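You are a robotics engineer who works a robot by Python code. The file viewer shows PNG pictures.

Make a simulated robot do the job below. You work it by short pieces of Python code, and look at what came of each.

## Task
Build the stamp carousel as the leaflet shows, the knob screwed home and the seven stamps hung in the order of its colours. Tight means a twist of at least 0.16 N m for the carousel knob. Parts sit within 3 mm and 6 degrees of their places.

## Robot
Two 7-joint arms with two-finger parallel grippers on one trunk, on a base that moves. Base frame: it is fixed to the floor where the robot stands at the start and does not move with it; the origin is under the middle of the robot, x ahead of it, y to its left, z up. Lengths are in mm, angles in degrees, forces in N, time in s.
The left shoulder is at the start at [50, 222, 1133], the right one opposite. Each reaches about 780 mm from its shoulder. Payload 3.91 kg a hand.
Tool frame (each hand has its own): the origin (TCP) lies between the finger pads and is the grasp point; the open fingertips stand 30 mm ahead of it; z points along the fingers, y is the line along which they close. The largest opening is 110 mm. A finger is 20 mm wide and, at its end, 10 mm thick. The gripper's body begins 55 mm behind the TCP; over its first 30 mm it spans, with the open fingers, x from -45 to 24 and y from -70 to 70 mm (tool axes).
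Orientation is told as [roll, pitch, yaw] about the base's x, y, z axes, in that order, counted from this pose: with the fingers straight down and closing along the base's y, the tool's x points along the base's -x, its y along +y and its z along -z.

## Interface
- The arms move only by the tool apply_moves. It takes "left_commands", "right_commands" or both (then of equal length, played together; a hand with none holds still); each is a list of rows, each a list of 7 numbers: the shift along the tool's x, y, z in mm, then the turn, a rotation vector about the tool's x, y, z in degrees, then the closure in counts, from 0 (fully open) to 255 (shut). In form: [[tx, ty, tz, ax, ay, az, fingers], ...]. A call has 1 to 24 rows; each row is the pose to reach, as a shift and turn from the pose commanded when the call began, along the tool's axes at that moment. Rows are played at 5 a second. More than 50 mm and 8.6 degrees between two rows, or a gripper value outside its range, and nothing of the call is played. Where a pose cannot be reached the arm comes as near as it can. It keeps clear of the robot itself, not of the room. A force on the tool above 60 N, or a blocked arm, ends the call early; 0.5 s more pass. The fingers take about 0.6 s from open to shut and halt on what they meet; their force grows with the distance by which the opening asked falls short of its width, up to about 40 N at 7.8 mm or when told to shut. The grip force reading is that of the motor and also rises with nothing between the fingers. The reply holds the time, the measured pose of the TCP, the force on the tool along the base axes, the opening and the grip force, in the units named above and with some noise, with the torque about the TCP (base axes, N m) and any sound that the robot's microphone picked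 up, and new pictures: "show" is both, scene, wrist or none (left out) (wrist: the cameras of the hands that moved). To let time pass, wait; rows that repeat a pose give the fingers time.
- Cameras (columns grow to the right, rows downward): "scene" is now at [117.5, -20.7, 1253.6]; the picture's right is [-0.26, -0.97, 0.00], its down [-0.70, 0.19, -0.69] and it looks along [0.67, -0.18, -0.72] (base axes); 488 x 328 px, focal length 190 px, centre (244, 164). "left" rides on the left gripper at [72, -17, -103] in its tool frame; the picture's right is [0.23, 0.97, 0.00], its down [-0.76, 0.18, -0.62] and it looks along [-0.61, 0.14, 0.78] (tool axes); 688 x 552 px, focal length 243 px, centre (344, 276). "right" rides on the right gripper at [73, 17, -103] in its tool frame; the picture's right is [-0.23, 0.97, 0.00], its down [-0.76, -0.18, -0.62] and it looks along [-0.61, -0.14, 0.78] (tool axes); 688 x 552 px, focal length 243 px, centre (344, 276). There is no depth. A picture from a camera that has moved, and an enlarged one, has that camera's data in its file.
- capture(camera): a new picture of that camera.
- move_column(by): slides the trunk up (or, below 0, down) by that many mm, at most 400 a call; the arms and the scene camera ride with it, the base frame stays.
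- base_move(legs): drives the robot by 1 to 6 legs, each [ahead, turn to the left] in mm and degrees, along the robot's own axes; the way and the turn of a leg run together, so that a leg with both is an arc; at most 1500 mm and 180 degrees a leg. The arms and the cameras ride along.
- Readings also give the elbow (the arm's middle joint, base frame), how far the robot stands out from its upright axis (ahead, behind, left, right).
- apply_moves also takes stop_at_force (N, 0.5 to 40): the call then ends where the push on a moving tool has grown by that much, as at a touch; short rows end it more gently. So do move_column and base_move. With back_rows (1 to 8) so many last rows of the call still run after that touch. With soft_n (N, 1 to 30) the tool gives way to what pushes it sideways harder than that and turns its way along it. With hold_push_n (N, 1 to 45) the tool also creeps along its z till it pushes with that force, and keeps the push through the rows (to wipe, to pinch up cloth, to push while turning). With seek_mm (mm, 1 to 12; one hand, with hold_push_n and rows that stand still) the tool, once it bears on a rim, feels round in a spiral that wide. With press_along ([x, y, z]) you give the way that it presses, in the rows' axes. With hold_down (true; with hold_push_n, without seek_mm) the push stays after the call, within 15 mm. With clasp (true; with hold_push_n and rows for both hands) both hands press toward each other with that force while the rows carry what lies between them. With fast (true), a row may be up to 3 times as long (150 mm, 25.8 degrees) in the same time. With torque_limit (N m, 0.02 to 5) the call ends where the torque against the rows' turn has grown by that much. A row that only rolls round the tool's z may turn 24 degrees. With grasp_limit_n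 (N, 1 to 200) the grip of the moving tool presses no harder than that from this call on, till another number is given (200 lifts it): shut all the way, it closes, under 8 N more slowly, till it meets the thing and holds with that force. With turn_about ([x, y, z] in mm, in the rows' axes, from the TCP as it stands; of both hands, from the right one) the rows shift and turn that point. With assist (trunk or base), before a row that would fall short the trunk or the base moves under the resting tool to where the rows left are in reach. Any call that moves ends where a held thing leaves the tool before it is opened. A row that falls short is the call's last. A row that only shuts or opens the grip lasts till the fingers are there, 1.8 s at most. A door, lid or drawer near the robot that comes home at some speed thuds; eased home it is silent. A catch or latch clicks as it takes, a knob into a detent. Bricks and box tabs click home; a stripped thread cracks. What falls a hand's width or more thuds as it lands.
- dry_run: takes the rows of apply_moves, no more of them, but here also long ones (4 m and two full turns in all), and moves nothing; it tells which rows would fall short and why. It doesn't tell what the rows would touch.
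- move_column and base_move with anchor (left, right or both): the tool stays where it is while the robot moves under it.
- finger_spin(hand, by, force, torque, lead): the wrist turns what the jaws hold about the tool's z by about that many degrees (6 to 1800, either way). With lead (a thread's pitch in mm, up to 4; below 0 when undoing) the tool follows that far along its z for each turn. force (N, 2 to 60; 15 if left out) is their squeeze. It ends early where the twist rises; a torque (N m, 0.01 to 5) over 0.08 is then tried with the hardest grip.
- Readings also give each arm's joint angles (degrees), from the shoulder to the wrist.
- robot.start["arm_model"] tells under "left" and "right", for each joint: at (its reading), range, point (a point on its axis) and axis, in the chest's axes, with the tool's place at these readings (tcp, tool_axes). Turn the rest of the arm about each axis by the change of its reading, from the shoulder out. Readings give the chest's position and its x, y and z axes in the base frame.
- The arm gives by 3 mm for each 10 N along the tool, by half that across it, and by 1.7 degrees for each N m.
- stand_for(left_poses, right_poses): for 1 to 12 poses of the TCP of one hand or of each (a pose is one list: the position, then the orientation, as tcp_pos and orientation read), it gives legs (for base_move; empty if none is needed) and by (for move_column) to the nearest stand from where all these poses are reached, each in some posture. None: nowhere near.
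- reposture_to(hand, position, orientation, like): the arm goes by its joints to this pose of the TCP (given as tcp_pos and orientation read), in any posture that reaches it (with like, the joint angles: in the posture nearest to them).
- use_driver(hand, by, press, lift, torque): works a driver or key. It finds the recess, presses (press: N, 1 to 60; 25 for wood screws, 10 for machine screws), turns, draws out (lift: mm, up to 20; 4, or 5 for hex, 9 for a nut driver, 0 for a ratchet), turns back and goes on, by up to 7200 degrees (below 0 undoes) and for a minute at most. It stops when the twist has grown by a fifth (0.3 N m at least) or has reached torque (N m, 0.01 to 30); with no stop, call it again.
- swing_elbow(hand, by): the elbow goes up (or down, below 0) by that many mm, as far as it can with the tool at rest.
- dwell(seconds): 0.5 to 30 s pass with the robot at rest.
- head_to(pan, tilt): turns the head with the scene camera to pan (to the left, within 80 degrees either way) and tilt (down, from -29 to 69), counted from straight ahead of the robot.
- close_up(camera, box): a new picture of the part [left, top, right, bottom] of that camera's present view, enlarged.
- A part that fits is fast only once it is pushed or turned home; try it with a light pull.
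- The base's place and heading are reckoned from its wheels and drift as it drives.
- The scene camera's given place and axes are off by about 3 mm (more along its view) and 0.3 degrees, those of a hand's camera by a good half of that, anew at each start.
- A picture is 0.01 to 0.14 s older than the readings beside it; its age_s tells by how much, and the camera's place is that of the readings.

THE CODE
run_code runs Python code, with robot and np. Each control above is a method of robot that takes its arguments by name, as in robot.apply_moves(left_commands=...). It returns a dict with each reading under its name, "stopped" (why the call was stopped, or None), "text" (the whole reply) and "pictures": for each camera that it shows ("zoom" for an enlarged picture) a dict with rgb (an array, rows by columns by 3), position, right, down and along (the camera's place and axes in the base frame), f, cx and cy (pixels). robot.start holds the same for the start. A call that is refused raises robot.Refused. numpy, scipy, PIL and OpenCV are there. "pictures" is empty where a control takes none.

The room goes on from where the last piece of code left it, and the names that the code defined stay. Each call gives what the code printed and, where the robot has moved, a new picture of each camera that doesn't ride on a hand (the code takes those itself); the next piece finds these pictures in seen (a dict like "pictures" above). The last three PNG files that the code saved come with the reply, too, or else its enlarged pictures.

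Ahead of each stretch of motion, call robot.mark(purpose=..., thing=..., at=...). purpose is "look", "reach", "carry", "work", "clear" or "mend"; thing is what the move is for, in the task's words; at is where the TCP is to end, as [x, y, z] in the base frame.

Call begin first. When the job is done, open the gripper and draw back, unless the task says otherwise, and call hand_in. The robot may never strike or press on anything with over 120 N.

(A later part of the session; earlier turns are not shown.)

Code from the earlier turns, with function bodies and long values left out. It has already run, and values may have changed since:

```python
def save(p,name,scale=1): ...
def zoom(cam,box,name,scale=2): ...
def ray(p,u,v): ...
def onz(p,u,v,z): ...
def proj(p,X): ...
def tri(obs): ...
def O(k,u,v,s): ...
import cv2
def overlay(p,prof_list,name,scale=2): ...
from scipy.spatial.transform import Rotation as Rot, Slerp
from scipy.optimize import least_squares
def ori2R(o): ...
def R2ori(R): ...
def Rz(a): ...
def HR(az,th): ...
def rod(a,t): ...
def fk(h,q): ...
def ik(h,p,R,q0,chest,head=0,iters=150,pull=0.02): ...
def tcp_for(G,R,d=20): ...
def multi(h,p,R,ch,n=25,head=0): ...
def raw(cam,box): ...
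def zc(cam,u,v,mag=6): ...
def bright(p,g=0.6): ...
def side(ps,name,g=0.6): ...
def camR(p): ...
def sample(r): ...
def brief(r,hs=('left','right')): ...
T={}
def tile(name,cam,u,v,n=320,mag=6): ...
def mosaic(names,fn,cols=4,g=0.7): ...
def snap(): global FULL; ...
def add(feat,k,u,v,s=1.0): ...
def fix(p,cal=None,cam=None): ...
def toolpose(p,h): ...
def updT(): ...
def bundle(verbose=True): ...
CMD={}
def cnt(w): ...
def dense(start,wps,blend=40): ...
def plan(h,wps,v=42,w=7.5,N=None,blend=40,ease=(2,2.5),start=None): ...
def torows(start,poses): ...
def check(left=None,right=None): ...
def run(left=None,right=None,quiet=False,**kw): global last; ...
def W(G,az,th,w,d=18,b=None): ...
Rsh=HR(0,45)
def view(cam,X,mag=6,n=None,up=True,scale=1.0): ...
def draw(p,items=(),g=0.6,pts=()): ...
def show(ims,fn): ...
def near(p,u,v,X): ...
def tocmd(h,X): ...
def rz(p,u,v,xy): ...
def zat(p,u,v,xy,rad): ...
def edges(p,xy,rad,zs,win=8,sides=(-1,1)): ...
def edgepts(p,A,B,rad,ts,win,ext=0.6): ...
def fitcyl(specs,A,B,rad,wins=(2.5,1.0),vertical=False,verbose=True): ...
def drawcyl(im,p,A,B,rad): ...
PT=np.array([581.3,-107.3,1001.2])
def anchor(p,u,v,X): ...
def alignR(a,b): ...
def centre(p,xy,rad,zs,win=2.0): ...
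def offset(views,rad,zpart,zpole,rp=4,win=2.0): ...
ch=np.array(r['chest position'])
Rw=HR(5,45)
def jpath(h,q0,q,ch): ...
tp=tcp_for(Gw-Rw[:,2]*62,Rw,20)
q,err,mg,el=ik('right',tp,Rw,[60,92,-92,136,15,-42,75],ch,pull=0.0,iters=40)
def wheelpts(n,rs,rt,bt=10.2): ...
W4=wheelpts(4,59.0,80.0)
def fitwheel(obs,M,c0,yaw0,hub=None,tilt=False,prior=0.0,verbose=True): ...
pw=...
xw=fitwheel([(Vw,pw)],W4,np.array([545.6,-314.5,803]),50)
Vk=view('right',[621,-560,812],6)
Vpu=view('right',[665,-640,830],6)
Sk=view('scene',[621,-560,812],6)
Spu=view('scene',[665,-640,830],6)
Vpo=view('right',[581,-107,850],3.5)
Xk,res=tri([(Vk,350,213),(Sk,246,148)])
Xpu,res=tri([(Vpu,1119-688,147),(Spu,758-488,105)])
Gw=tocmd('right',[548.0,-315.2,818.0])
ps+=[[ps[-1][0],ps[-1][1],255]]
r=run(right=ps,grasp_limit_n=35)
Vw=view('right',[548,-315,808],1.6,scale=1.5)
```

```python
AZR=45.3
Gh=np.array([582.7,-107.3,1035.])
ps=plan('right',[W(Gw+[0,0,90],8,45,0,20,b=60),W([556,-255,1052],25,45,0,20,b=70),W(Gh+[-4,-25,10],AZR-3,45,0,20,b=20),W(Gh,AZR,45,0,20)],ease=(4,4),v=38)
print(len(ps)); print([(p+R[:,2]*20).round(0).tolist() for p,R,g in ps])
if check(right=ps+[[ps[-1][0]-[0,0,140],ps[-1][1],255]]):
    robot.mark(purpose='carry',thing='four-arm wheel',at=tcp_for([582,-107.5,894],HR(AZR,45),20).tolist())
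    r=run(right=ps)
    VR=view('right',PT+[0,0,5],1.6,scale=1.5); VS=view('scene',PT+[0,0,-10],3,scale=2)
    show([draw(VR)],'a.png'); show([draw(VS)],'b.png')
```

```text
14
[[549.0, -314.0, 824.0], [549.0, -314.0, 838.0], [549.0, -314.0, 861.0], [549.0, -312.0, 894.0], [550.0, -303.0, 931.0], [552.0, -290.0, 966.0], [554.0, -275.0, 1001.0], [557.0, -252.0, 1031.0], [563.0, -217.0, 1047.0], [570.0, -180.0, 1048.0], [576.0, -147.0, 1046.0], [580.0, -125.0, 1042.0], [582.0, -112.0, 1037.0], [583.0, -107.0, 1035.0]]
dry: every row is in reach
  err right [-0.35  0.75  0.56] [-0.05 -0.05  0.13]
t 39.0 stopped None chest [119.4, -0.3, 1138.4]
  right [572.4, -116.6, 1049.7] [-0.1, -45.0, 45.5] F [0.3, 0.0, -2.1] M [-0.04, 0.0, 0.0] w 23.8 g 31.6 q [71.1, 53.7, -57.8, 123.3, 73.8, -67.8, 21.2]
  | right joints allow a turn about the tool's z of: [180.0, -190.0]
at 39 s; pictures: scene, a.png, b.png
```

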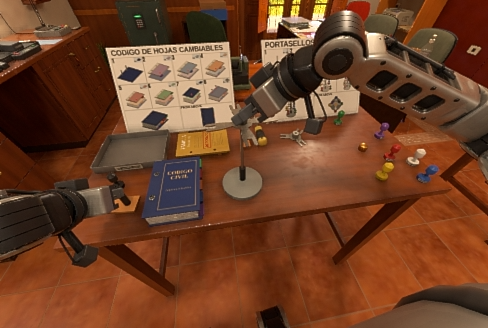

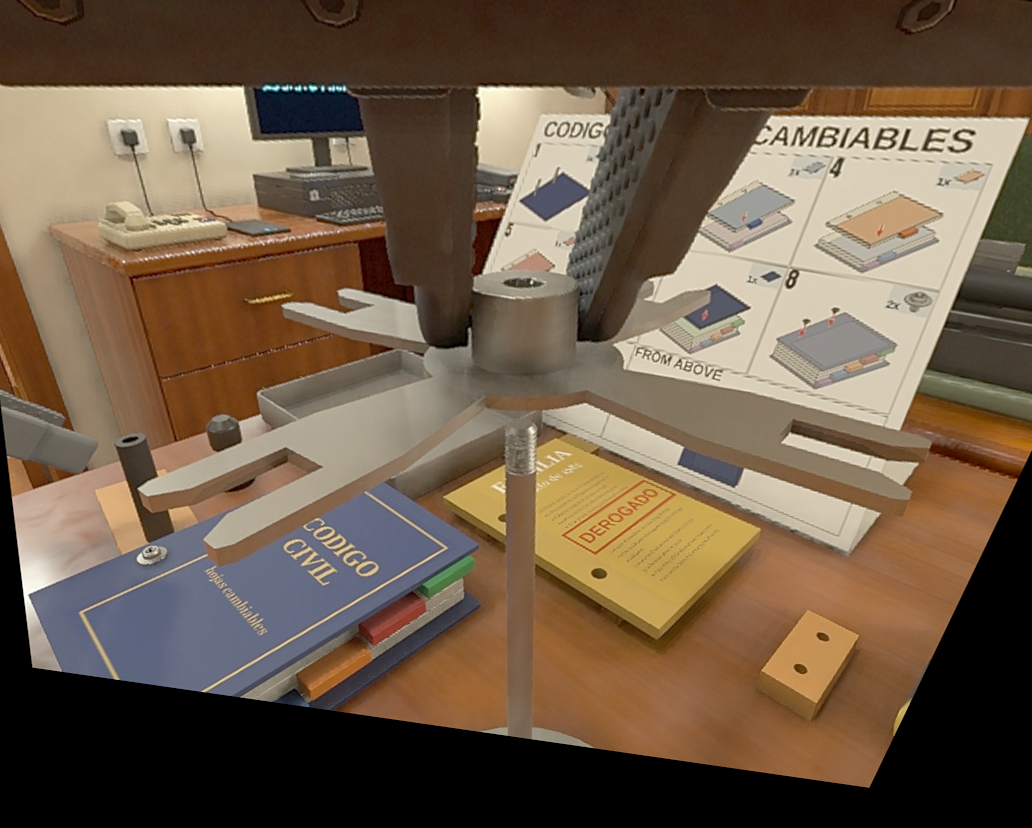

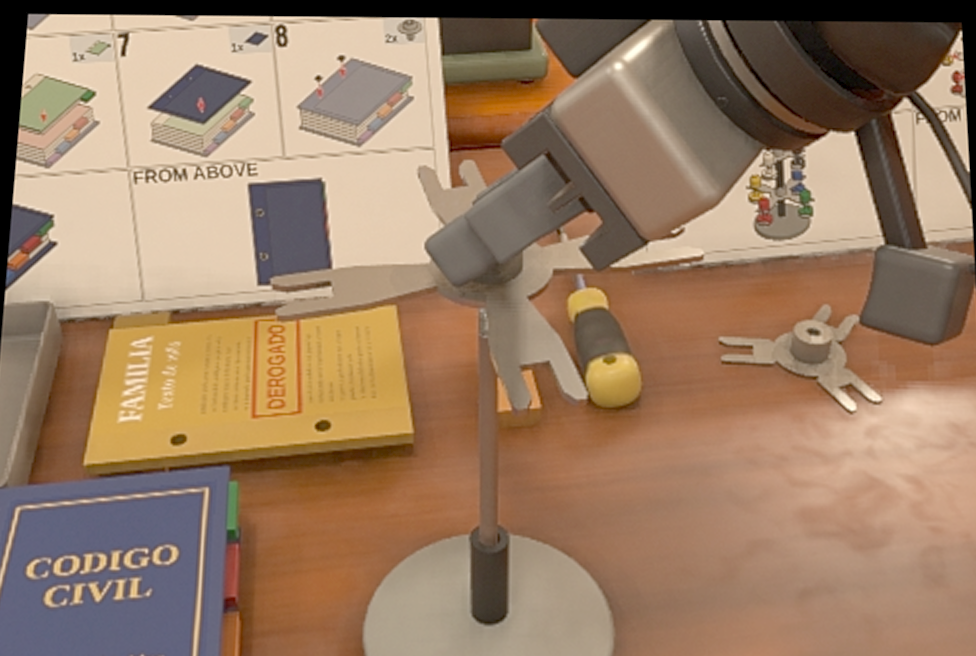

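```python
VR2=view('right',PT+[0,0,8],4); VS2=view('scene',PT+[0,0,-5],6,scale=2.2)
show([draw(VR2,g=0.8)],'a.png'); show([draw(VS2,g=0.9)],'b.png')
pw=[(287,449),(321,468),(142,489),(208,538),(794,418),(782,429),(929,437),(908,483),(286,304),(341,291),(708,291)]
xw=fitwheel([(VR,pw)],W4,np.array([582,-107.5,1017]),90,tilt=True)
```

```text
wheel [ 583.79 -107.44 1020.43   89.94   -0.59    0.17] res [ -1.9  -3.2  -0.2  -3.6  -0.2  -0.1   2.2   3.   -1.4  -1.5  10.6 -12.5
   0.3   2.2  -0.2   8.1  -0.1   1.9   2.    0.4  -2.3  -0.4]
at 39 s; pictures: a.png, b.png
```

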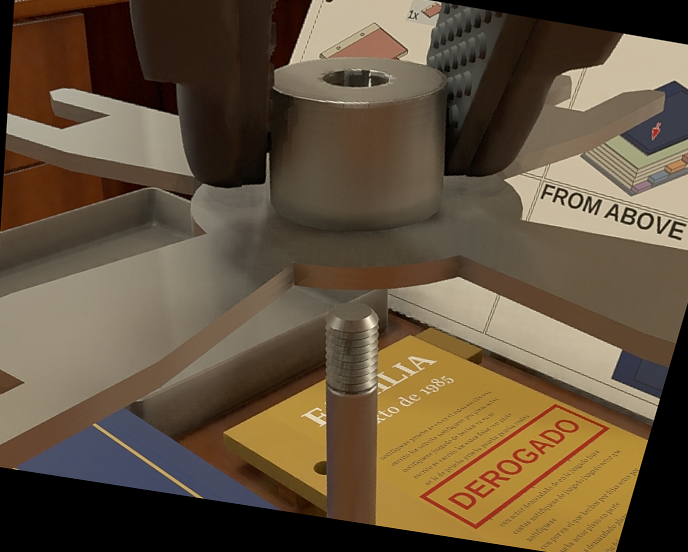

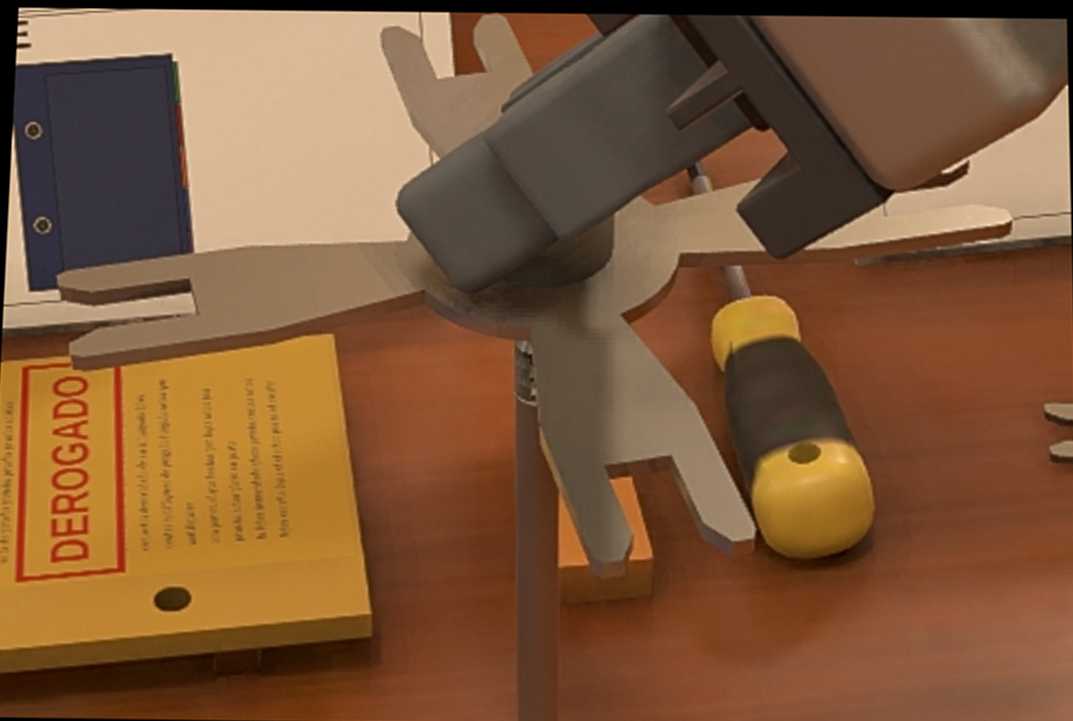

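```python
ps_=[(606,463),(671,455),(608,562),(744,541),(190,279),(198,313),(58,279),(70,349),(438,80),(488,72),(391,27),(488,14),(1011,217)]
xs=fitwheel([(VS2,ps_)],W4,np.array([582,-107.5,1020]),90,tilt=True)
xs=fitwheel([(VS2,ps_)],W4,np.array([582,-107.5,1020]),90)
z0,c0,w0,latS=centre(VS2,PT[:2],4,np.arange(920,950,2.)); print(c0,w0,latS)
offS=(xs[:2]-PT[:2])@latS-np.median(c0); print('scene offset',offS,'hub edge',rz(VS2,613,240,PT[:2]))
z0,c0,w0,latR=centre(VR2,PT[:2],4,np.arange(970,986,1.5)); z1,c1,w1,_=centre(VR2,PT[:2],12,np.arange(1023,1037,1.),2.5); print(c0,w0,c1,w1,latR)
print('hole',rz(VR2,322,79,PT[:2]),rz(VR2,389,79,PT[:2]),'pole top',zat(VR2,352,311,PT[:2],0),'plate bottom',zat(VR2,370,289,PT[:2],23))
offR=np.median(c1)-np.median(c0)
d=np.linalg.solve(np.array([latS,latR]),[offS,offR]); print(offS,offR,d)
```

```text
wheel [ 582.99 -108.78 1018.38   89.92    0.08   -0.06] res [-0.4  3.2 -1.4  1.2  1.2 -0.5  1.1 -1.9 -1.1 -0.3 -0.8 -0.1  0.  -0.3
  0.3  0.8  0.7 -2.   3.  -0.5 -1.9  0.4  4.4  1.  -1.9 -0.1]
wheel [ 582.75 -108.76 1018.56   89.86    0.     -0.  ] res [-0.5  3.  -1.4  0.9  0.9 -0.7  1.  -2.1 -1.1 -0.1 -0.8  0.   0.  -0.1
  0.2  1.   1.2 -1.9  3.6 -0.5 -1.3  0.5  5.1  1.  -1.1 -0.5]
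[ 0.23  0.2   0.23  0.25  0.42  0.45  0.42  0.38 -0.02  0.  ] 3.925 [-0.24 -0.97]
scene offset 0.8256011624543831 hub edge (12.9, 1021.5)
[1.2  1.2  1.2  1.2  1.2  1.2  1.2  1.2  1.2  1.18] 3.8999999999999995 [1.73 1.75 1.78 1.78 1.8  1.88] 11.9125 [ 0.62 -0.78]
hole (2.8, 1037.8) (6.0, 1037.8) pole top 1003.5 plate bottom 1018.4
0.8256011624543831 0.5750000000000004 [-0.11 -0.82]
at 39 s; pictures: none, as the robot has not moved
```

```python
def after_stop(h,line_xy,r,dz=0.0):
    CMD[h][0]=np.r_[line_xy,r[h+'_tcp_pos'][2]+dz]
pc,Rc,_=CMD['right']; c=np.r_[-d,0]
ps=[[pc+c+[0,0,-z],Rc,255] for z in (2,6,10,13,16,20,24,28,32,37)]
r=run(right=ps,stop_at_force=4)
if not r['stopped']:
    ps=[[pc+c+[0,0,-z],Rc,255] for z in list(np.linspace(37,135,11)[1:])+[138,140,142,144,146]]
    r=run(right=ps,stop_at_force=5,soft_n=2)
if r['stopped']: after_stop('right',(pc+c)[:2],r,-0.4)
print('went',pc[2]-CMD['right'][0][2])
Xm=np.r_[PT[:2],1018-(pc[2]-CMD['right'][0][2])]
VR2=view('right',Xm,3.5); VS2=view('scene',Xm,4,scale=1.6)
show([draw(VR2,g=0.8),draw(VS2,g=0.9)],'a.png')
```

```text
err right [-0.26  0.43 10.16] [-0.05 -0.05  0.13]
  resync right
t 41.4 stopped stopped in row 10 (right hand): the force on the tool changed by as much as was asked; the commanded pose now lies on the row's line, as far along as the tool got chest [119.2, -0.2, 1138.3]
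  right [572.6, -116.1, 1022.3] [-0.1, -45.0, 45.5] F [-0.1, 0.0, 0.8] M [0.01, -0.03, -0.02] w 23.8 g 31.4 q [67.3, 54.4, -59.2, 123.9, 70.1, -64.6, 21.0]
  | right joints allow a turn about the tool's z of: [180.0, -200.0]
  | stopped in row 10 (right hand): the force on the tool changed by as much as was asked; the commanded pose now lies on the row's line, as far along as the tool got
went 27.24213562373086
at 41 s; pictures: scene, a.png
```

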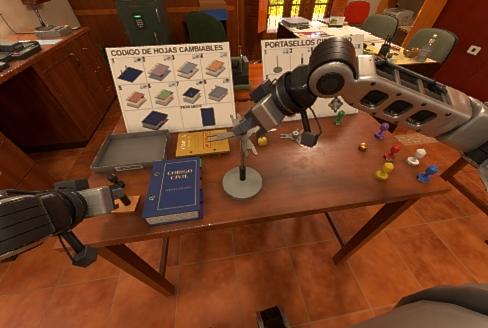

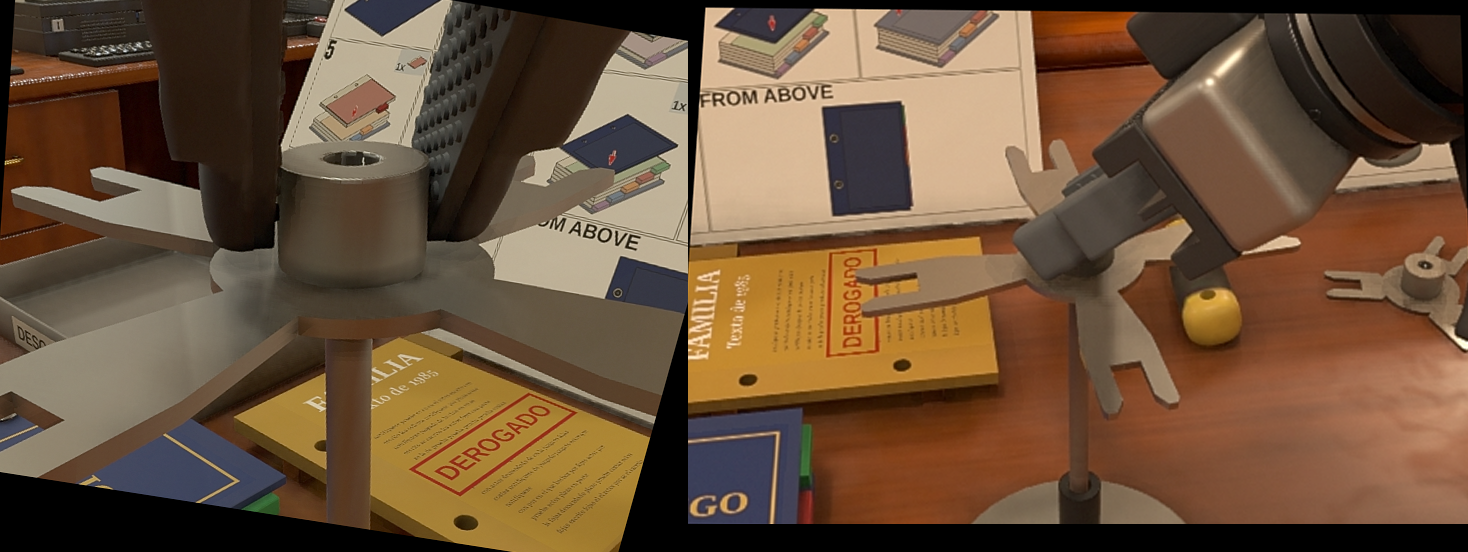

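```python
z0,c0,w0,latR=centre(VR2,PT[:2],4,np.arange(958,978,1.5)); z1,c1,w1,_=centre(VR2,PT[:2],12,np.arange(996,1010,1.),2.5); print(c0,w0,c1,w1,latR)
offR=np.median(c1)-np.median(c0)
VS3=view('scene',Xm-[0,0,18],6,scale=2.2); show([draw(VS3,g=0.9)],'a.png')
z0,c0s,w0,latS=centre(VS3,PT[:2],4,np.arange(905,935,2.)); print(c0s,w0,latS)
print(offR)
```

```text
[0.8  0.8  0.8  0.78 0.78 0.83 0.8  0.78 0.8  0.75 0.73 0.8 ] 3.9 [1.   1.08 1.1  1.12 1.15 1.23 1.43 1.88] 12.0625 [ 0.62 -0.79]
[0.28 0.25 0.22 0.25 0.23 0.28 0.25 0.3  0.27 0.33 0.33 0.35 0.35 0.38
 0.38] 3.825 [-0.24 -0.97]
0.33749999999999947
at 41 s; pictures: a.png
```

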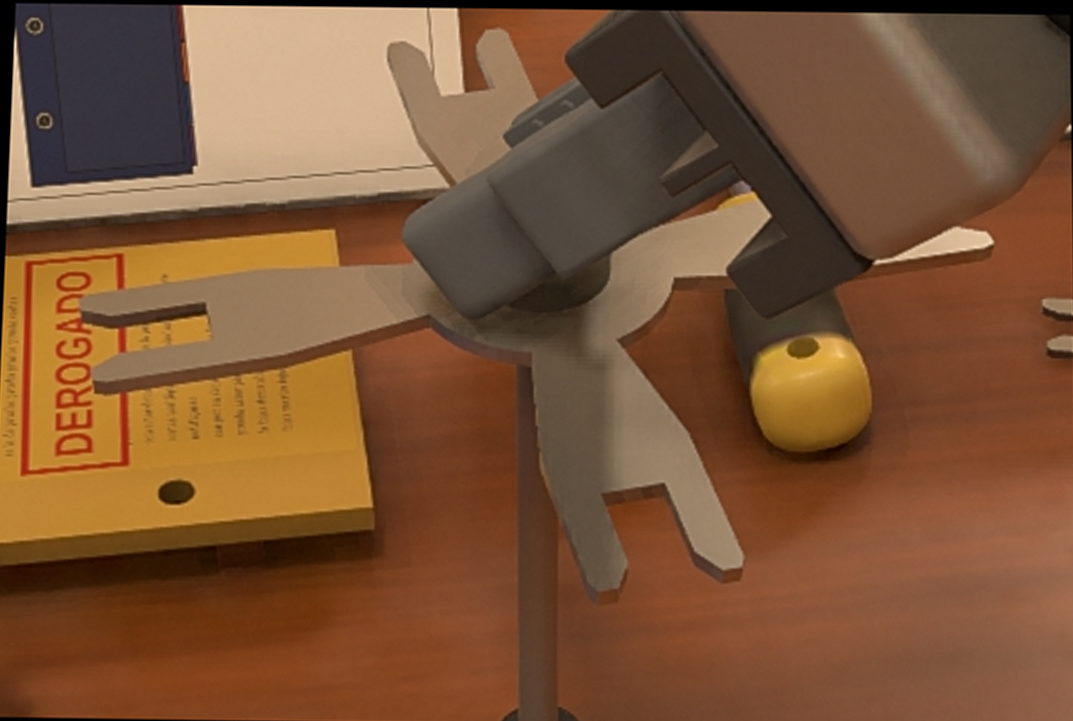

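```python
ps_=[(601,492),(664,483),(604,591),(733,570),(205,302),(212,339),(81,303),(93,373),(441,97),(490,88),(397,43),(492,29),(993,240)]
xs=fitwheel([(VS3,ps_)],W4,np.array([582,-107.5,991]),90,tilt=True)
xs=fitwheel([(VS3,ps_)],W4,np.array([582,-107.5,991]),90)
offS=(xs[:2]-PT[:2])@latS-np.median(c0s); print('scene offset',offS,'hub edge',rz(VS3,610,270,PT[:2]))
d=np.linalg.solve(np.array([latS,latR]),[offS,offR]); print(offS,offR,d)
```

```text
wheel [ 583.86 -108.96  990.66   89.91    0.11   -0.25] res [ 0.6  2.1 -1.7  1.   0.7 -0.9  0.2 -2.2 -0.5  0.8  0.9 -1.2 -1.4 -0.4
 -0.5  2.4  1.3 -1.6  2.7  0.6 -2.7 -0.6  2.   0.5 -4.6 -0. ]
wheel [ 582.82 -108.85  991.47   89.74    0.     -0.  ] res [ 0.7  1.6 -1.3  0.5  0.4 -1.4  0.5 -2.8 -0.7  0.7  0.6 -1.3 -1.7 -0.4
 -1.2  2.2  2.8 -1.3  4.2  1.  -1.1 -0.   3.8  1.1 -2.  -0.4]
scene offset 0.8624447603006193 hub edge (12.9, 993.4)
0.8624447603006193 0.33749999999999947 [-0.44 -0.78]
at 41 s; pictures: none, as the robot has not moved
```

```python
z_start=CMD['right'][0][2]
pc,Rc,_=CMD['right']; c=np.r_[-d,0]
ps=[[pc+c+[0,0,-z],Rc,255] for z in (0,2,5,9,14)]
r=run(right=ps,stop_at_force=4)
if not r['stopped']:
    ps=[[pc+c+[0,0,-z],Rc,255] for z in list(np.linspace(14,107,10)[1:])+[110,112,114,116,118]]
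    r=run(right=ps,stop_at_force=4,soft_n=2)
if r['stopped']: after_stop('right',(pc+c)[:2],r,-0.4)
print('went',pc[2]-CMD['right'][0][2])
Xm=np.r_[PT[:2],991-(pc[2]-CMD['right'][0][2])]
VR2=view('right',Xm,3.5); VS2=view('scene',Xm,4,scale=1.6)
show([draw(VR2,g=0.8),draw(VS2,g=0.9)],'a.png')
```

```text
err right [-0.71 -0.35 14.4 ] [-0.05 -0.05  0.13]
  resync right
t 42.7 stopped stopped in row 4 (right hand): the force on the tool changed by as much as was asked; the commanded pose now lies on the row's line, as far along as the tool got chest [119.2, -0.2, 1138.3]
  right [572.6, -116.1, 1022.3] [-0.1, -45.0, 45.5] F [0.5, -0.7, 0.5] M [0.0, 0.02, -0.01] w 23.8 g 31.5 q [67.2, 54.4, -59.1, 123.9, 70.1, -64.6, 21.0]
  | right joints allow a turn about the tool's z of: [180.0, -200.0]
  | stopped in row 4 (right hand): the force on the tool changed by as much as was asked; the commanded pose now lies on the row's line, as far along as the tool got
went 0.0
at 43 s; pictures: scene, a.png
```

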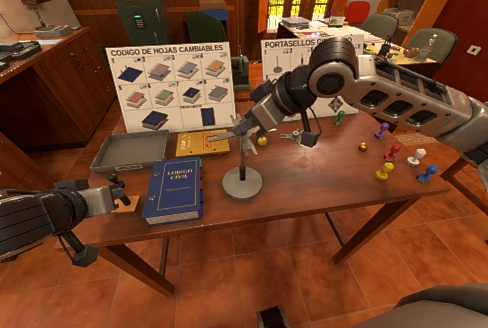

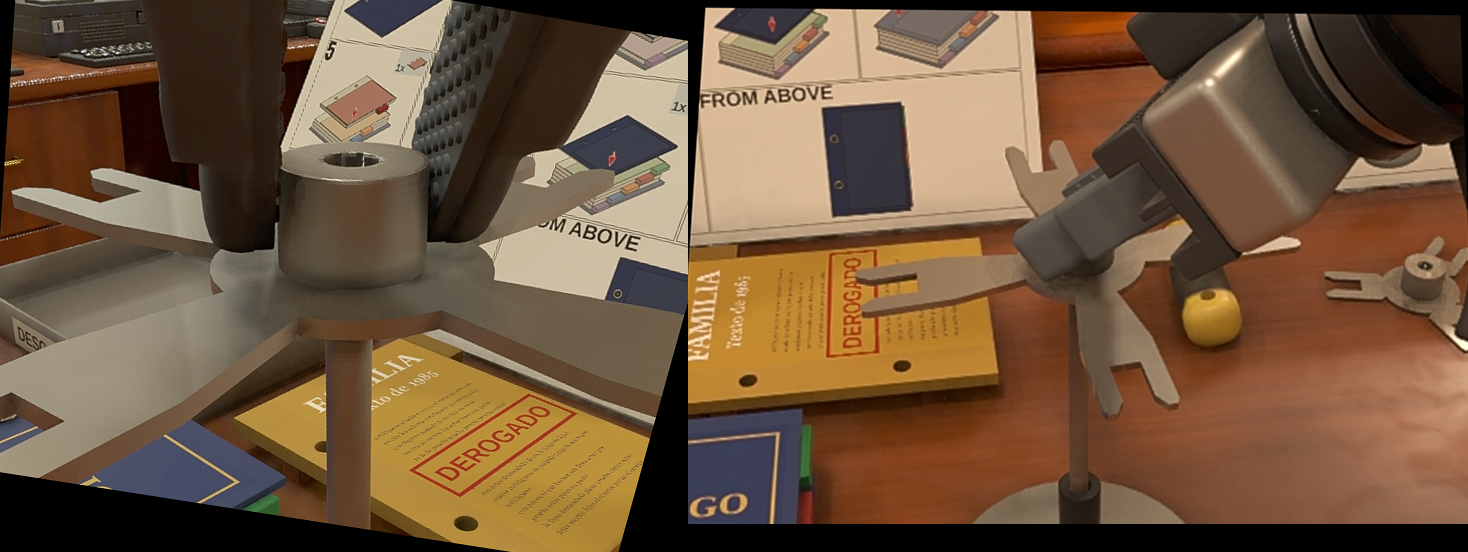

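```python
pc,Rc,_=CMD['right']
r=run(right=[[pc+c*0.5+[0,0,1.5],Rc,255],[pc+c+[0,0,2],Rc,255]])
VR2=view('right',Xm,3.5)
z0,c0,w0,latR=centre(VR2,PT[:2],4,np.arange(958,978,1.5)); z1,c1,w1,_=centre(VR2,PT[:2],12,np.arange(998,1010,1.),2.5); print(c0,w0,c1,w1,latR)
print(np.median(c1)-np.median(c0))
VS4=view('scene',Xm-[0,0,18],6,scale=2.2)
def shift(p0,p1,box):
    x0,y0,x1,y1=box; a=cv2.cvtColor(p0['rgb'],cv2.COLOR_RGB2GRAY).astype(np.float32); b=cv2.cvtColor(p1['rgb'],cv2.COLOR_RGB2GRAY).astype(np.float32)
    m=cv2.matchTemplate(b[y0-25:y1+25,x0-25:x1+25],a[y0:y1,x0:x1],cv2.TM_CCOEFF_NORMED); m2=cv2.resize(m,None,fx=10,fy=10,interpolation=cv2.INTER_CUBIC)
    j,i=np.unravel_index(np.argmax(m2),m2.shape); return (i+0.5)/10-0.5-25,(j+0.5)/10-0.5-25,m2.max()
print('wheel',shift(VS3,VS4,(570,440,760,610)),'pole',shift(VS3,VS4,(490,560,570,690)),'mm/px',np.linalg.norm(Xm-VS4['position'])/VS4['f'])
show([draw(VR2,g=0.8),draw(VS4,g=0.9)],'a.png')
```

```text
err right [-0.35  0.47  1.4 ] [-0.12  0.02  0.03]
t 43.4 stopped None chest [119.4, -0.3, 1138.3]
  right [573.4, -114.5, 1025.3] [-0.1, -44.9, 45.4] F [0.4, 0.3, -2.0] M [-0.04, 0.02, -0.01] w 23.8 g 31.1 q [67.5, 53.9, -59.1, 123.8, 70.1, -65.1, 21.3]
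  | right joints allow a turn about the tool's z of: [180.0, -200.0]
[0.3  0.25 0.33 0.28 0.3  0.3  0.3  0.3  0.28 0.28 0.3  0.33 0.2  0.23] 3.9 [-0.45  0.33] 11.7875 [ 0.61 -0.79]
-0.36250000000000027
wheel (np.float64(-11.35), np.float64(-6.149999999999999), np.float32(0.990423)) pole (np.float64(-0.3500000000000014), np.float64(1.5500000000000007), np.float32(0.9919518)) mm/px 0.17530543483967959
at 43 s; pictures: scene, a.png
```

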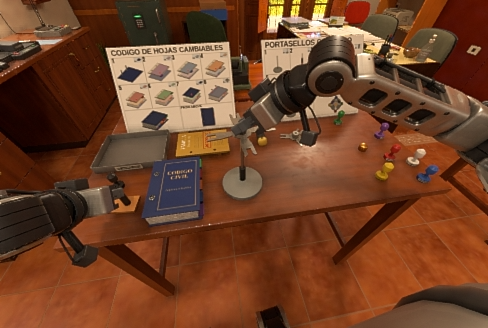

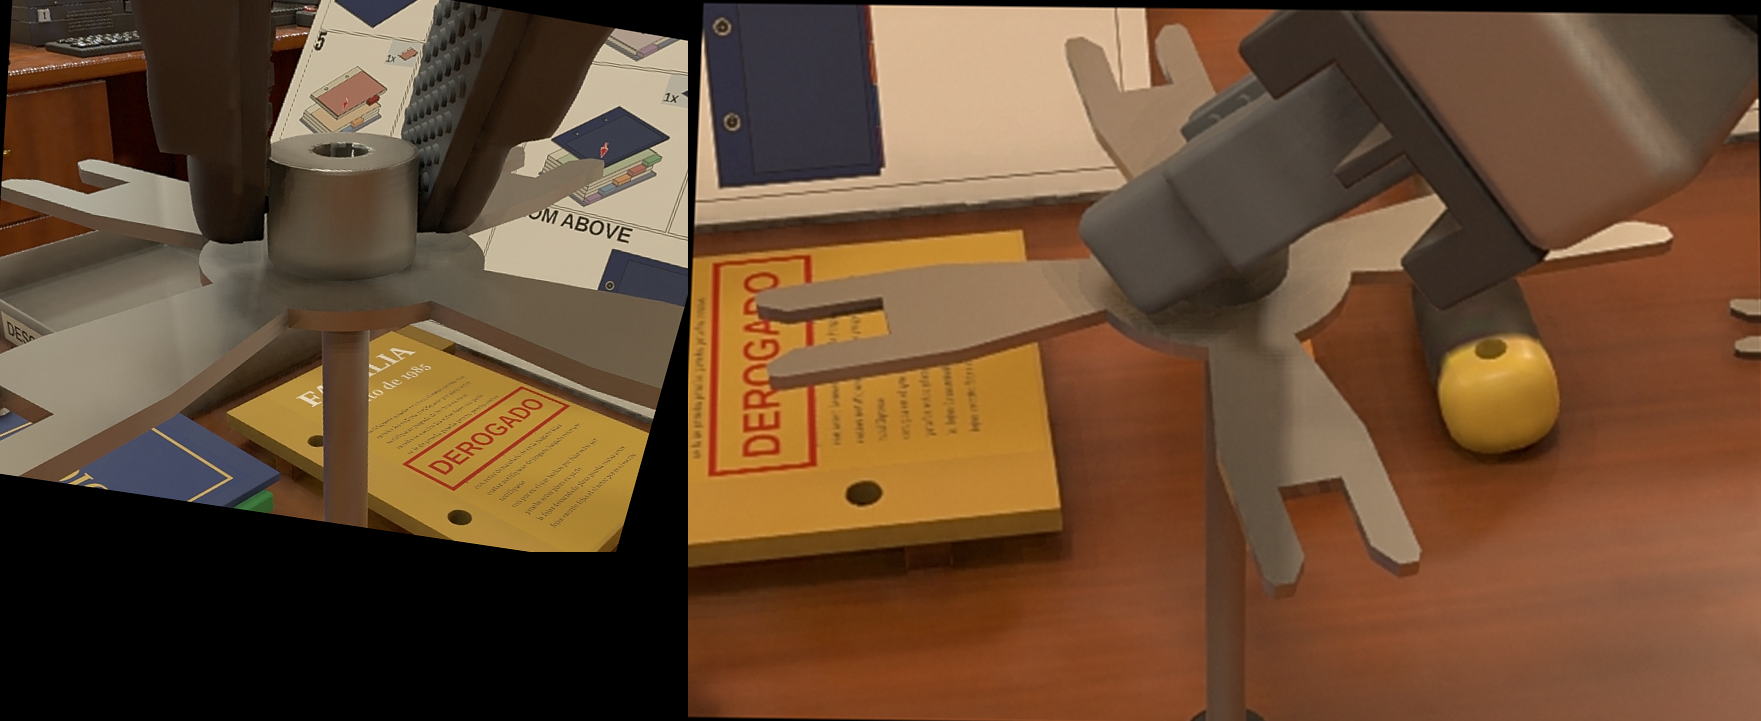

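```python
CMD['right'][0]=CMD['right'][0]+c
pc,Rc,_=CMD['right']; c=-c
ps=[[pc+c+[0,0,-z],Rc,255] for z in (0,1.5,4,8,13,18)]
r=run(right=ps,stop_at_force=4)
if not r['stopped']:
    ps=[[pc+c+[0,0,-z],Rc,255] for z in list(np.linspace(18,109,10)[1:])+[112,114,116,118,120,122]]
    r=run(right=ps,stop_at_force=4,soft_n=2)
if r['stopped']: after_stop('right',(pc+c)[:2],r,-0.4)
print('went',z_start-CMD['right'][0][2])
Xm=np.r_[PT[:2],991-(z_start-CMD['right'][0][2])]
VR2=view('right',Xm,3.5); VS2=view('scene',Xm,4,scale=1.6)
show([draw(VR2,g=0.8),draw(VS2,g=0.9)],'a.png')
```

```text
err right [-0.35 -0.73  1.5 ] [-0.05 -0.05  0.13]
t 45.0 stopped None chest [119.4, -0.3, 1138.4]
  right [573.4, -115.7, 1007.4] [-0.1, -45.0, 45.5] F [-0.4, 1.0, -1.9] M [0.0, 0.04, 0.0] w 23.8 g 31.3 q [65.0, 54.5, -60.0, 123.9, 67.8, -62.8, 20.8]
  | right joints allow a turn about the tool's z of: [190.0, -200.0]
  err right [ 0.35 -1.23  5.1 ] [-0.05 -0.05  0.13]
  resync right
t 50.4 stopped stopped in row 15 (right hand): the force on the tool changed by as much as was asked; the commanded pose now lies on the row's line, as far along as the tool got chest [119.3, -0.2, 1138.3]
  right [574.1, -116.2, 907.0] [-0.1, -45.0, 45.5] F [-0.6, -1.0, -0.6] M [-0.03, 0.0, -0.03] w 23.8 g 31.8 q [51.9, 54.2, -65.4, 120.5, 54.0, -51.1, 19.7]
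  | right joints allow a turn about the tool's z of: [200.0, -260.0]
  | stopped in row 15 (right hand): the force on the tool changed by as much as was asked; the commanded pose now lies on the row's line, as far along as the tool got
went 115.29999999999995
at 50 s; pictures: scene, a.png
```

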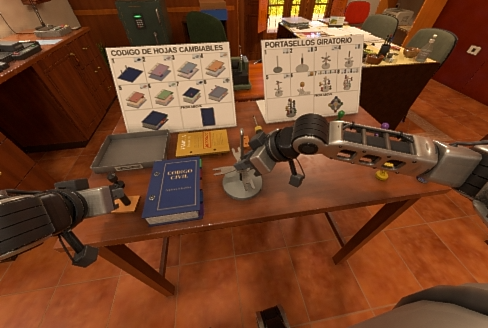

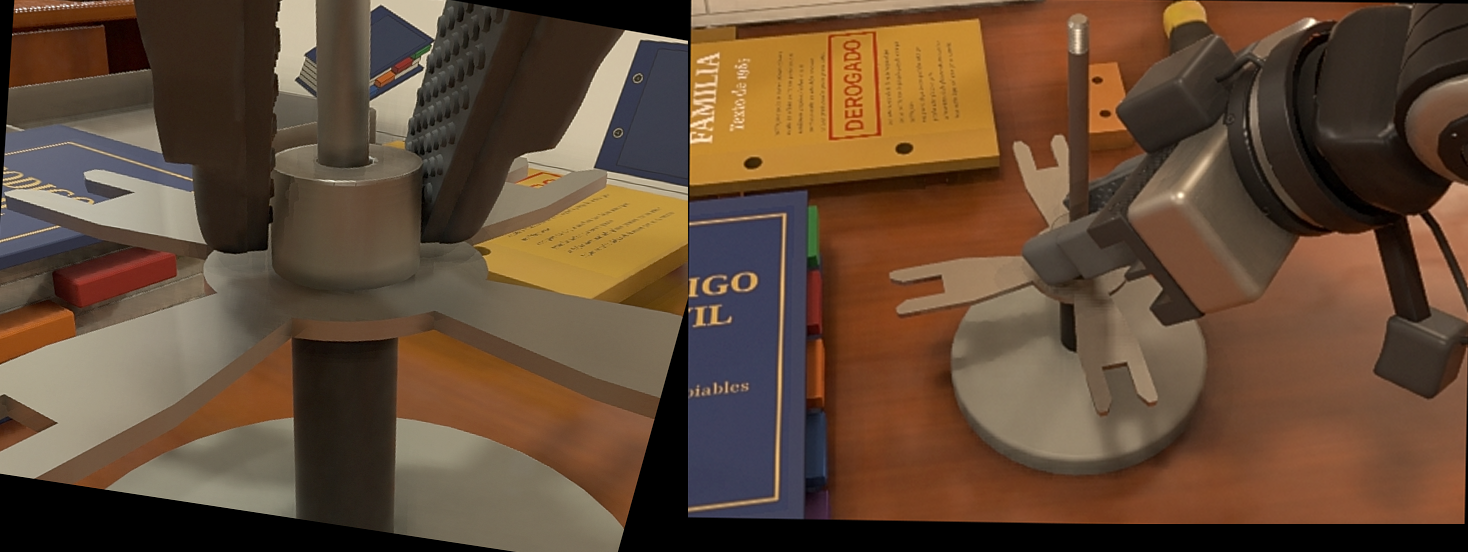

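```python
pc,Rc,_=CMD['right']; POLE_R=(pc+Rc[:,2]*20)[:2]; print('pole in right command coords',POLE_R, 'G z',(pc+Rc[:,2]*20)[2])
Tw=fix(T['R_w3'])
sl=[onz(Tw,u-240+.5,v+.5,803.5) for u,v in ((319,57),(342,48),(453,114),(452,135),(296,169),(315,184))]; c3=np.mean(sl,0)
print(c3,[ (np.degrees(np.arctan2(*((sl[i]+sl[i+1])/2-c3)[1::-1])).round(1),np.linalg.norm((sl[i]+sl[i+1])/2-c3).round(1),np.linalg.norm(sl[i]-sl[i+1]).round(1)) for i in (0,2,4)])
print([np.linalg.norm(onz(Tw,u-240+.5,v+.5,803.5)-c3).round(1) for u,v in ((282,20),(329,4),(254,189),(297,210))])
a3=np.mean([(np.degrees(np.arctan2(*((sl[i]+sl[i+1])/2-c3)[1::-1])))%120 for i in (0,2,4)])-120; print(a3)
AZ3=a3+8
G3=np.r_[c3[:2]+[2.5,-0.5],819.]; R3=HR(AZ3,45); pre3=G3-R3[:,2]*60
back=-np.r_[Rc[:2,2],0]; back/=np.linalg.norm(back)
ps=[[pc,Rc,cnt(32)],[pc+[0,0,1],Rc,cnt(42)]]
ps+=plan('right',[(pc+back*40+[0,0,40],Rc,cnt(44),30),W([610,-270,950],10,45,46,20,b=70),W(pre3,AZ3,45,46,20)],start=ps[-1],ease=(3,2.5))
print(len(ps)); print([(p+R[:,2]*20).round(0).tolist() for p,R,g in ps])
if check(right=ps):
    robot.mark(purpose='clear',thing='four-arm wheel',at=ps[-1][0].tolist())
    r=run(right=ps)
    VL=view('left',[594,216,845],3.2); VS=view('scene',[581,-107,900],3,scale=1.6)
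    show([draw(VL,[((594,216),[(8.75,882),(8.75,809)])]),draw(VS,g=0.9)],'a.png')
```

```text
pole in right command coords [ 583.7  -104.92] G z 892.4578643762691
[ 746.43 -358.55  803.5 ] [(np.float64(-171.1), np.float64(35.5), np.float64(9.2)), (np.float64(72.3), np.float64(34.2), np.float64(10.8)), (np.float64(-47.8), np.float64(36.6), np.float64(11.2))]
[np.float64(57.2), np.float64(57.1), np.float64(55.1), np.float64(54.3)]
-48.864353582230876
18
[[584.0, -105.0, 892.0], [584.0, -105.0, 893.0], [580.0, -108.0, 898.0], [570.0, -119.0, 912.0], [562.0, -142.0, 931.0], [568.0, -164.0, 936.0], [579.0, -192.0, 940.0], [591.0, -219.0, 943.0], [605.0, -244.0, 941.0], [620.0, -264.0, 936.0], [632.0, -277.0, 929.0], [646.0, -289.0, 920.0], [661.0, -299.0, 909.0], [676.0, -308.0, 896.0], [691.0, -316.0, 884.0], [705.0, -324.0, 872.0], [714.0, -330.0, 864.0], [717.0, -331.0, 861.0]]
dry: every row is in reach
  err right [ 0.15 -0.36  0.13] [-0.09 -0.32  0.01]
t 54.9 stopped None chest [119.2, -0.2, 1138.7]
  right [706.3, -322.4, 875.7] [0.2, -45.3, -41.0] F [-0.5, 0.0, 0.1] M [0.01, 0.01, 0.02] w 45.6 g 0.1 q [53.5, 39.8, -59.3, 86.5, 18.1, -84.5, 80.2]
  | right joints allow a turn about the tool's z of: [150.0, -290.0]
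at 55 s; pictures: scene, a.png
```

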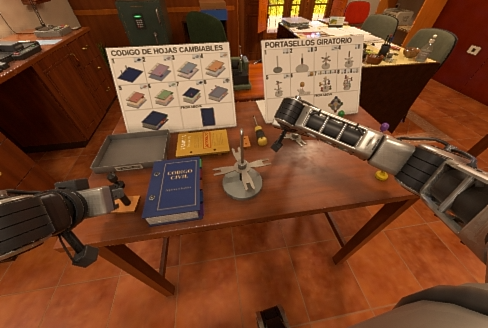

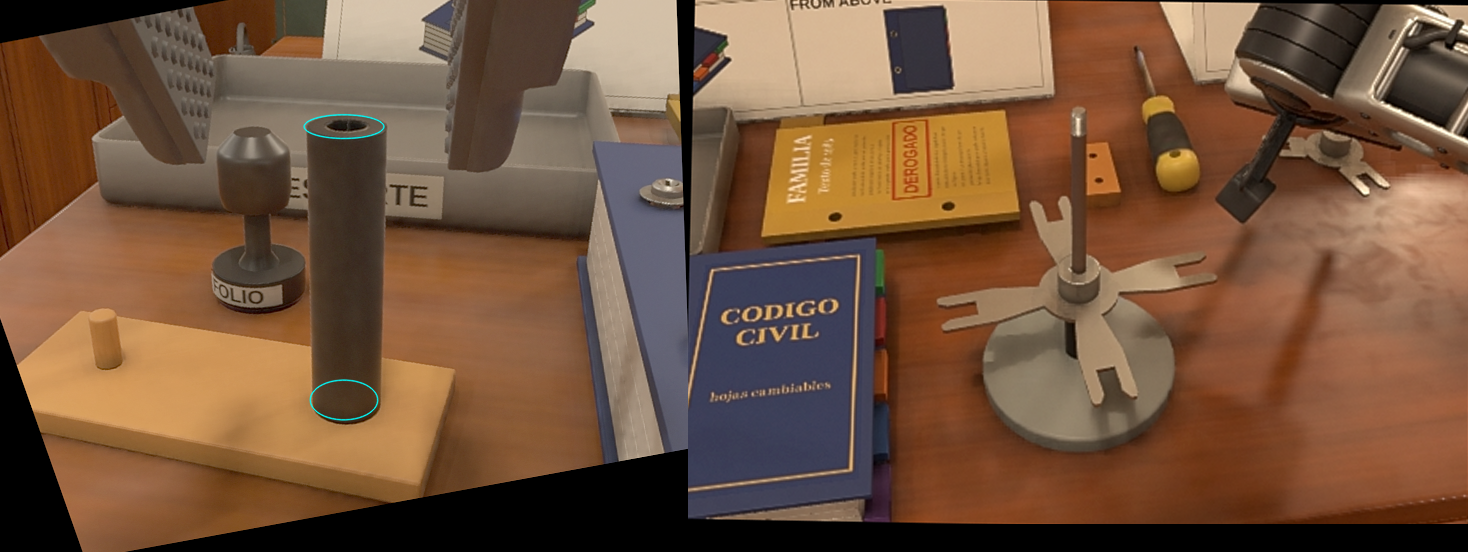

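```python
z1,c1,w1,lat=centre(VL,[594,216],8.75,np.arange(820,876,4.)); print(c1,w1,lat)
Xl=np.r_[np.array([594,216])+lat*np.median(c1),860]; Xl[:2]+=np.array([-0.6,0])
Glo=tocmd('left',Xl); print(Xl,Glo)
robot.mark(purpose='reach',thing='long sleeve',at=tcp_for(Glo,Rsh,15).tolist())
ps=plan('left',[W(Glo-Rsh[:,2]*22,0,45,36,15),W(Glo,0,45,28,15)],v=20,blend=15,ease=(2,3))
ps+= [[ps[-1][0],ps[-1][1],255]]
r=run(left=ps,grasp_limit_n=30)
Va=view('left',[594,216,845],2.6)
pc,Rc,_=CMD['left']
robot.mark(purpose='carry',thing='long sleeve',at=tcp_for([581.3,-107.3,947],HR(-60,45),15).tolist())
r=run(left=[[pc+[0,0,z],Rc,255] for z in (2,6,11,16,21,26)],stop_at_force=6,soft_n=2)
Vb_=view('left',[594,216,865],2.6)
show([draw(Va),draw(Vb_)],'a.png')
```

```text
[0.62 0.65 0.77 0.75 0.78 0.82 0.65 0.6  0.58] 8.7375 [ 0.08 -1.  ]
[593.45 215.35 860.  ] [593.55 215.95 860.34]
  err left [ 0.56 -0.15 -0.14] [-0.21 -0.1  -0.21]
t 57.3 stopped None chest [119.3, -0.2, 1138.7]
  left [583.5, 215.8, 870.8] [-0.3, -45.1, 0.0] F [0.5, -0.1, 0.6] M [0.02, -0.03, -0.04] w 17.0 g 28.9 q [61.3, 59.5, -85.9, 124.2, 21.5, -66.7, 79.0]
  | left joints allow a turn about the tool's z of: [290.0, -170.0]
  err left [ 0.36 -0.85  1.56] [-0.14 -0.1  -0.24]
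t 58.9 stopped None chest [119.2, -0.2, 1138.7]
  left [583.3, 215.1, 898.5] [-0.2, -45.1, -0.1] F [0.2, 0.9, -0.2] M [0.01, -0.02, -0.02] w 17.0 g 28.9 q [63.9, 60.6, -83.8, 126.5, 26.1, -69.1, 76.9]
  | left joints allow a turn about the tool's z of: [280.0, -170.0]
at 59 s; pictures: scene, a.png
```

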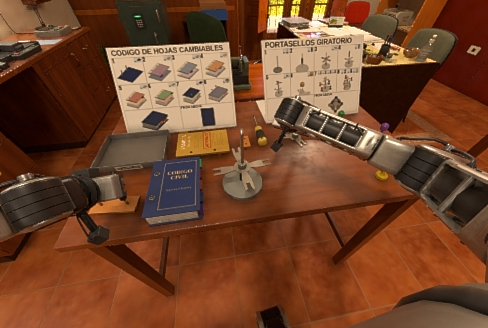

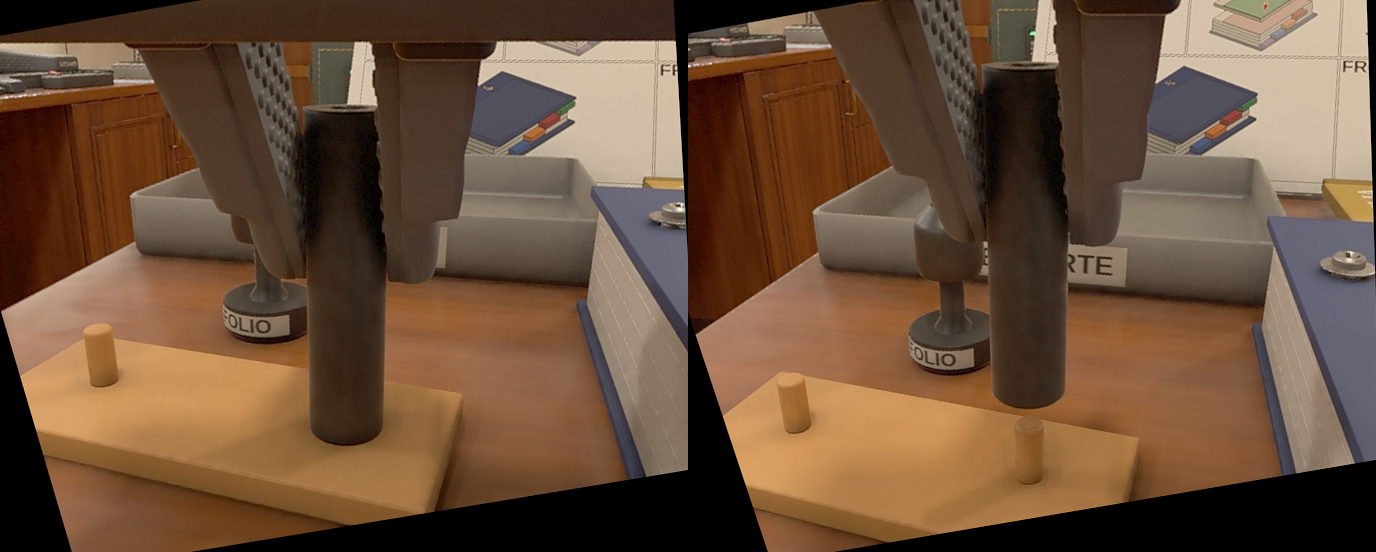

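```python
Gh=np.array([581.6,-107.0,1062.])
G0=CMD['left'][0]+CMD['left'][1][:,2]*15
ps=plan('left',[W(G0+[-2,-30,110],-8,45,0,15,b=70),W([583,-40,1078],-50,45,0,15,b=100),W(Gh,-60,45,0,15)],ease=(3,4),v=40)
print(len(ps)); print([(p+R[:,2]*15).round(0).tolist() for p,R,g in ps])
if check(left=ps+[[ps[-1][0]-[0,0,118],ps[-1][1],255]]):
    r=run(left=ps)
    Xm=PT+[0,0,14]
    VL=view('left',Xm,3.5); VS=view('scene',Xm,6,scale=1.6)
    show([draw(VL),draw(VS)],'a.png')
    d,t=offset([VL,VS],8.75,[np.arange(1014,1044,3.),np.arange(1012,1040,3.)],[np.arange(978,988,1.),np.arange(960,986,3.)],win=2.5)
```

```text
15
[[593.0, 214.0, 892.0], [593.0, 209.0, 911.0], [593.0, 201.0, 941.0], [592.0, 185.0, 975.0], [591.0, 161.0, 999.0], [590.0, 134.0, 1014.0], [589.0, 99.0, 1028.0], [588.0, 63.0, 1041.0], [586.0, 27.0, 1053.0], [585.0, -3.0, 1062.0], [583.0, -32.0, 1069.0], [583.0, -65.0, 1071.0], [582.0, -89.0, 1066.0], [582.0, -102.0, 1063.0], [582.0, -107.0, 1062.0]]
dry: every row is in reach
  err left [-2.4   0.21  2.09] [-0.37  0.03 -0.21]
t 62.2 stopped None chest [118.8, 0.9, 1141.6]
  left [573.9, -97.6, 1074.7] [-0.3, -45.3, -60.0] F [-0.1, -0.8, 0.0] M [0.01, -0.01, -0.04] w 17.0 g 28.6 q [86.8, 17.5, -73.8, 102.0, 71.6, -64.0, 25.8]
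  | left joints allow a turn about the tool's z of: [200.0, -180.0]
left pole -0.75 4.0 10 part [1.55 1.35 1.45 1.18 1.18 1.22 1.17 1.12 1.2 ] 8.9 slope deg -0.7 lat [-0.8 -0.6]
scene pole 0.25 3.95 9 part [0.53 0.45 0.38 0.4  0.45 0.4  0.35] 8.8 slope deg -0.31 lat [-0.24 -0.97]
offset [-3.1   0.51] resid [0. 0.] tilt deg [0.79 0.12]
at 62 s; pictures: scene, a.png
```

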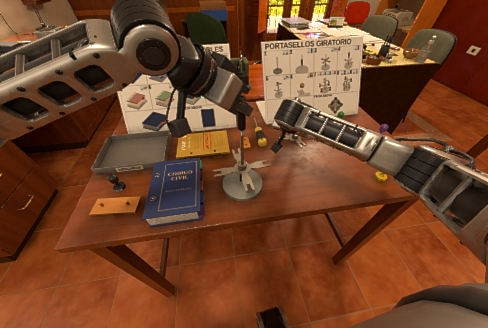

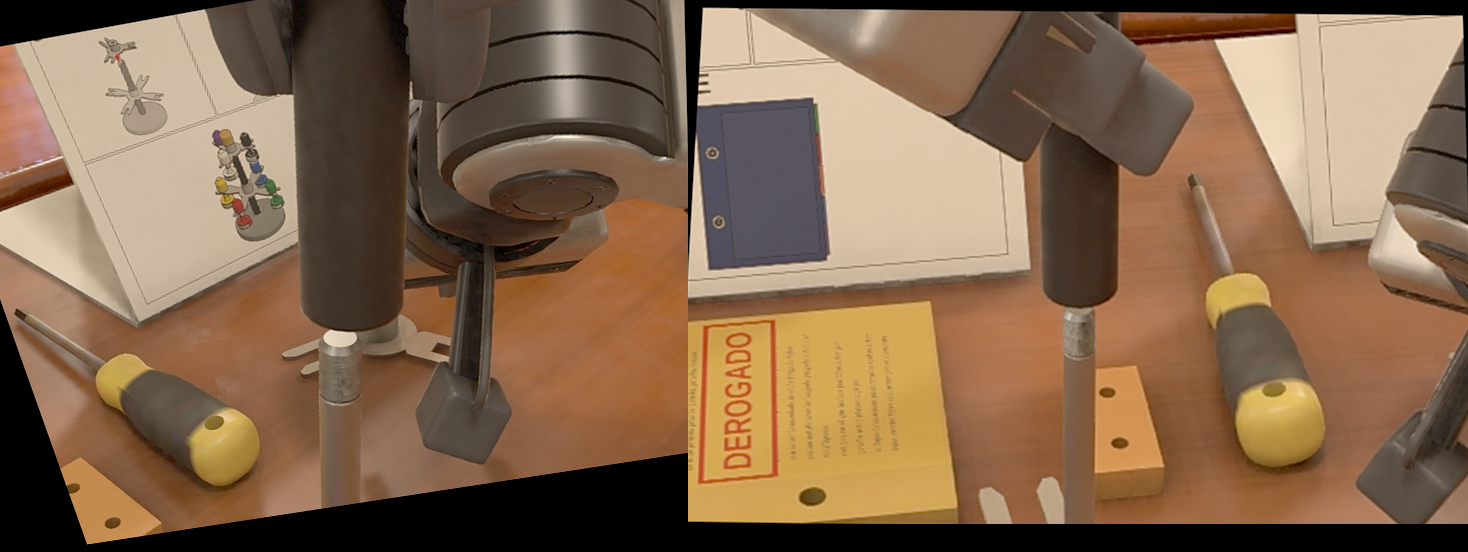

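```python
print('mouth',zat(VL,352,331,PT[:2]+d,8.3),'pole top',zat(VL,340,338,PT[:2],0))
pc,Rc,_=CMD['left']; c=np.array([2.8,-0.5,0])
r=run(left=[[pc+c*0.6+[0,0,-2],Rc,255],[pc+c+[0,0,-5],Rc,255],[pc+c+[0,0,-6],Rc,255]])
Xm=PT+[0,0,8]
VL=view('left',Xm,3.5); VS=view('scene',Xm,6,scale=1.6)
show([draw(VL),draw(VS)],'a.png')
d,t=offset([VL,VS],8.75,[np.arange(1009,1030,2.),np.arange(1007,1033,3.)],[np.arange(978,988,1.),np.arange(960,986,3.)],win=2.5)
```

```text
mouth 1010.8 pole top 1002.1
  err left [-2.5   0.71  2.29] [-0.28  0.08 -0.11]
t 63.2 stopped None chest [118.7, 0.9, 1141.6]
  left [576.6, -97.6, 1068.9] [-0.3, -45.2, -59.9] F [-0.7, -0.3, -0.7] M [0.01, 0.0, 0.01] w 17.0 g 28.6 q [86.1, 17.7, -74.1, 101.5, 71.2, -63.4, 25.2]
  | left joints allow a turn about the tool's z of: [200.0, -180.0]
left pole -1.8 3.99 9 part [-1.35] 9.75 slope deg 0.0 lat [-0.82 -0.58]
scene pole 0.2 3.98 7 part [-1.12 -1.18 -1.23 -1.23 -1.25 -1.25] 8.72 slope deg -0.28 lat [-0.24 -0.97]
offset [-1.85  1.85] resid [-0. -0.] tilt deg [-0.24  0.35]
at 63 s; pictures: scene, a.png
```

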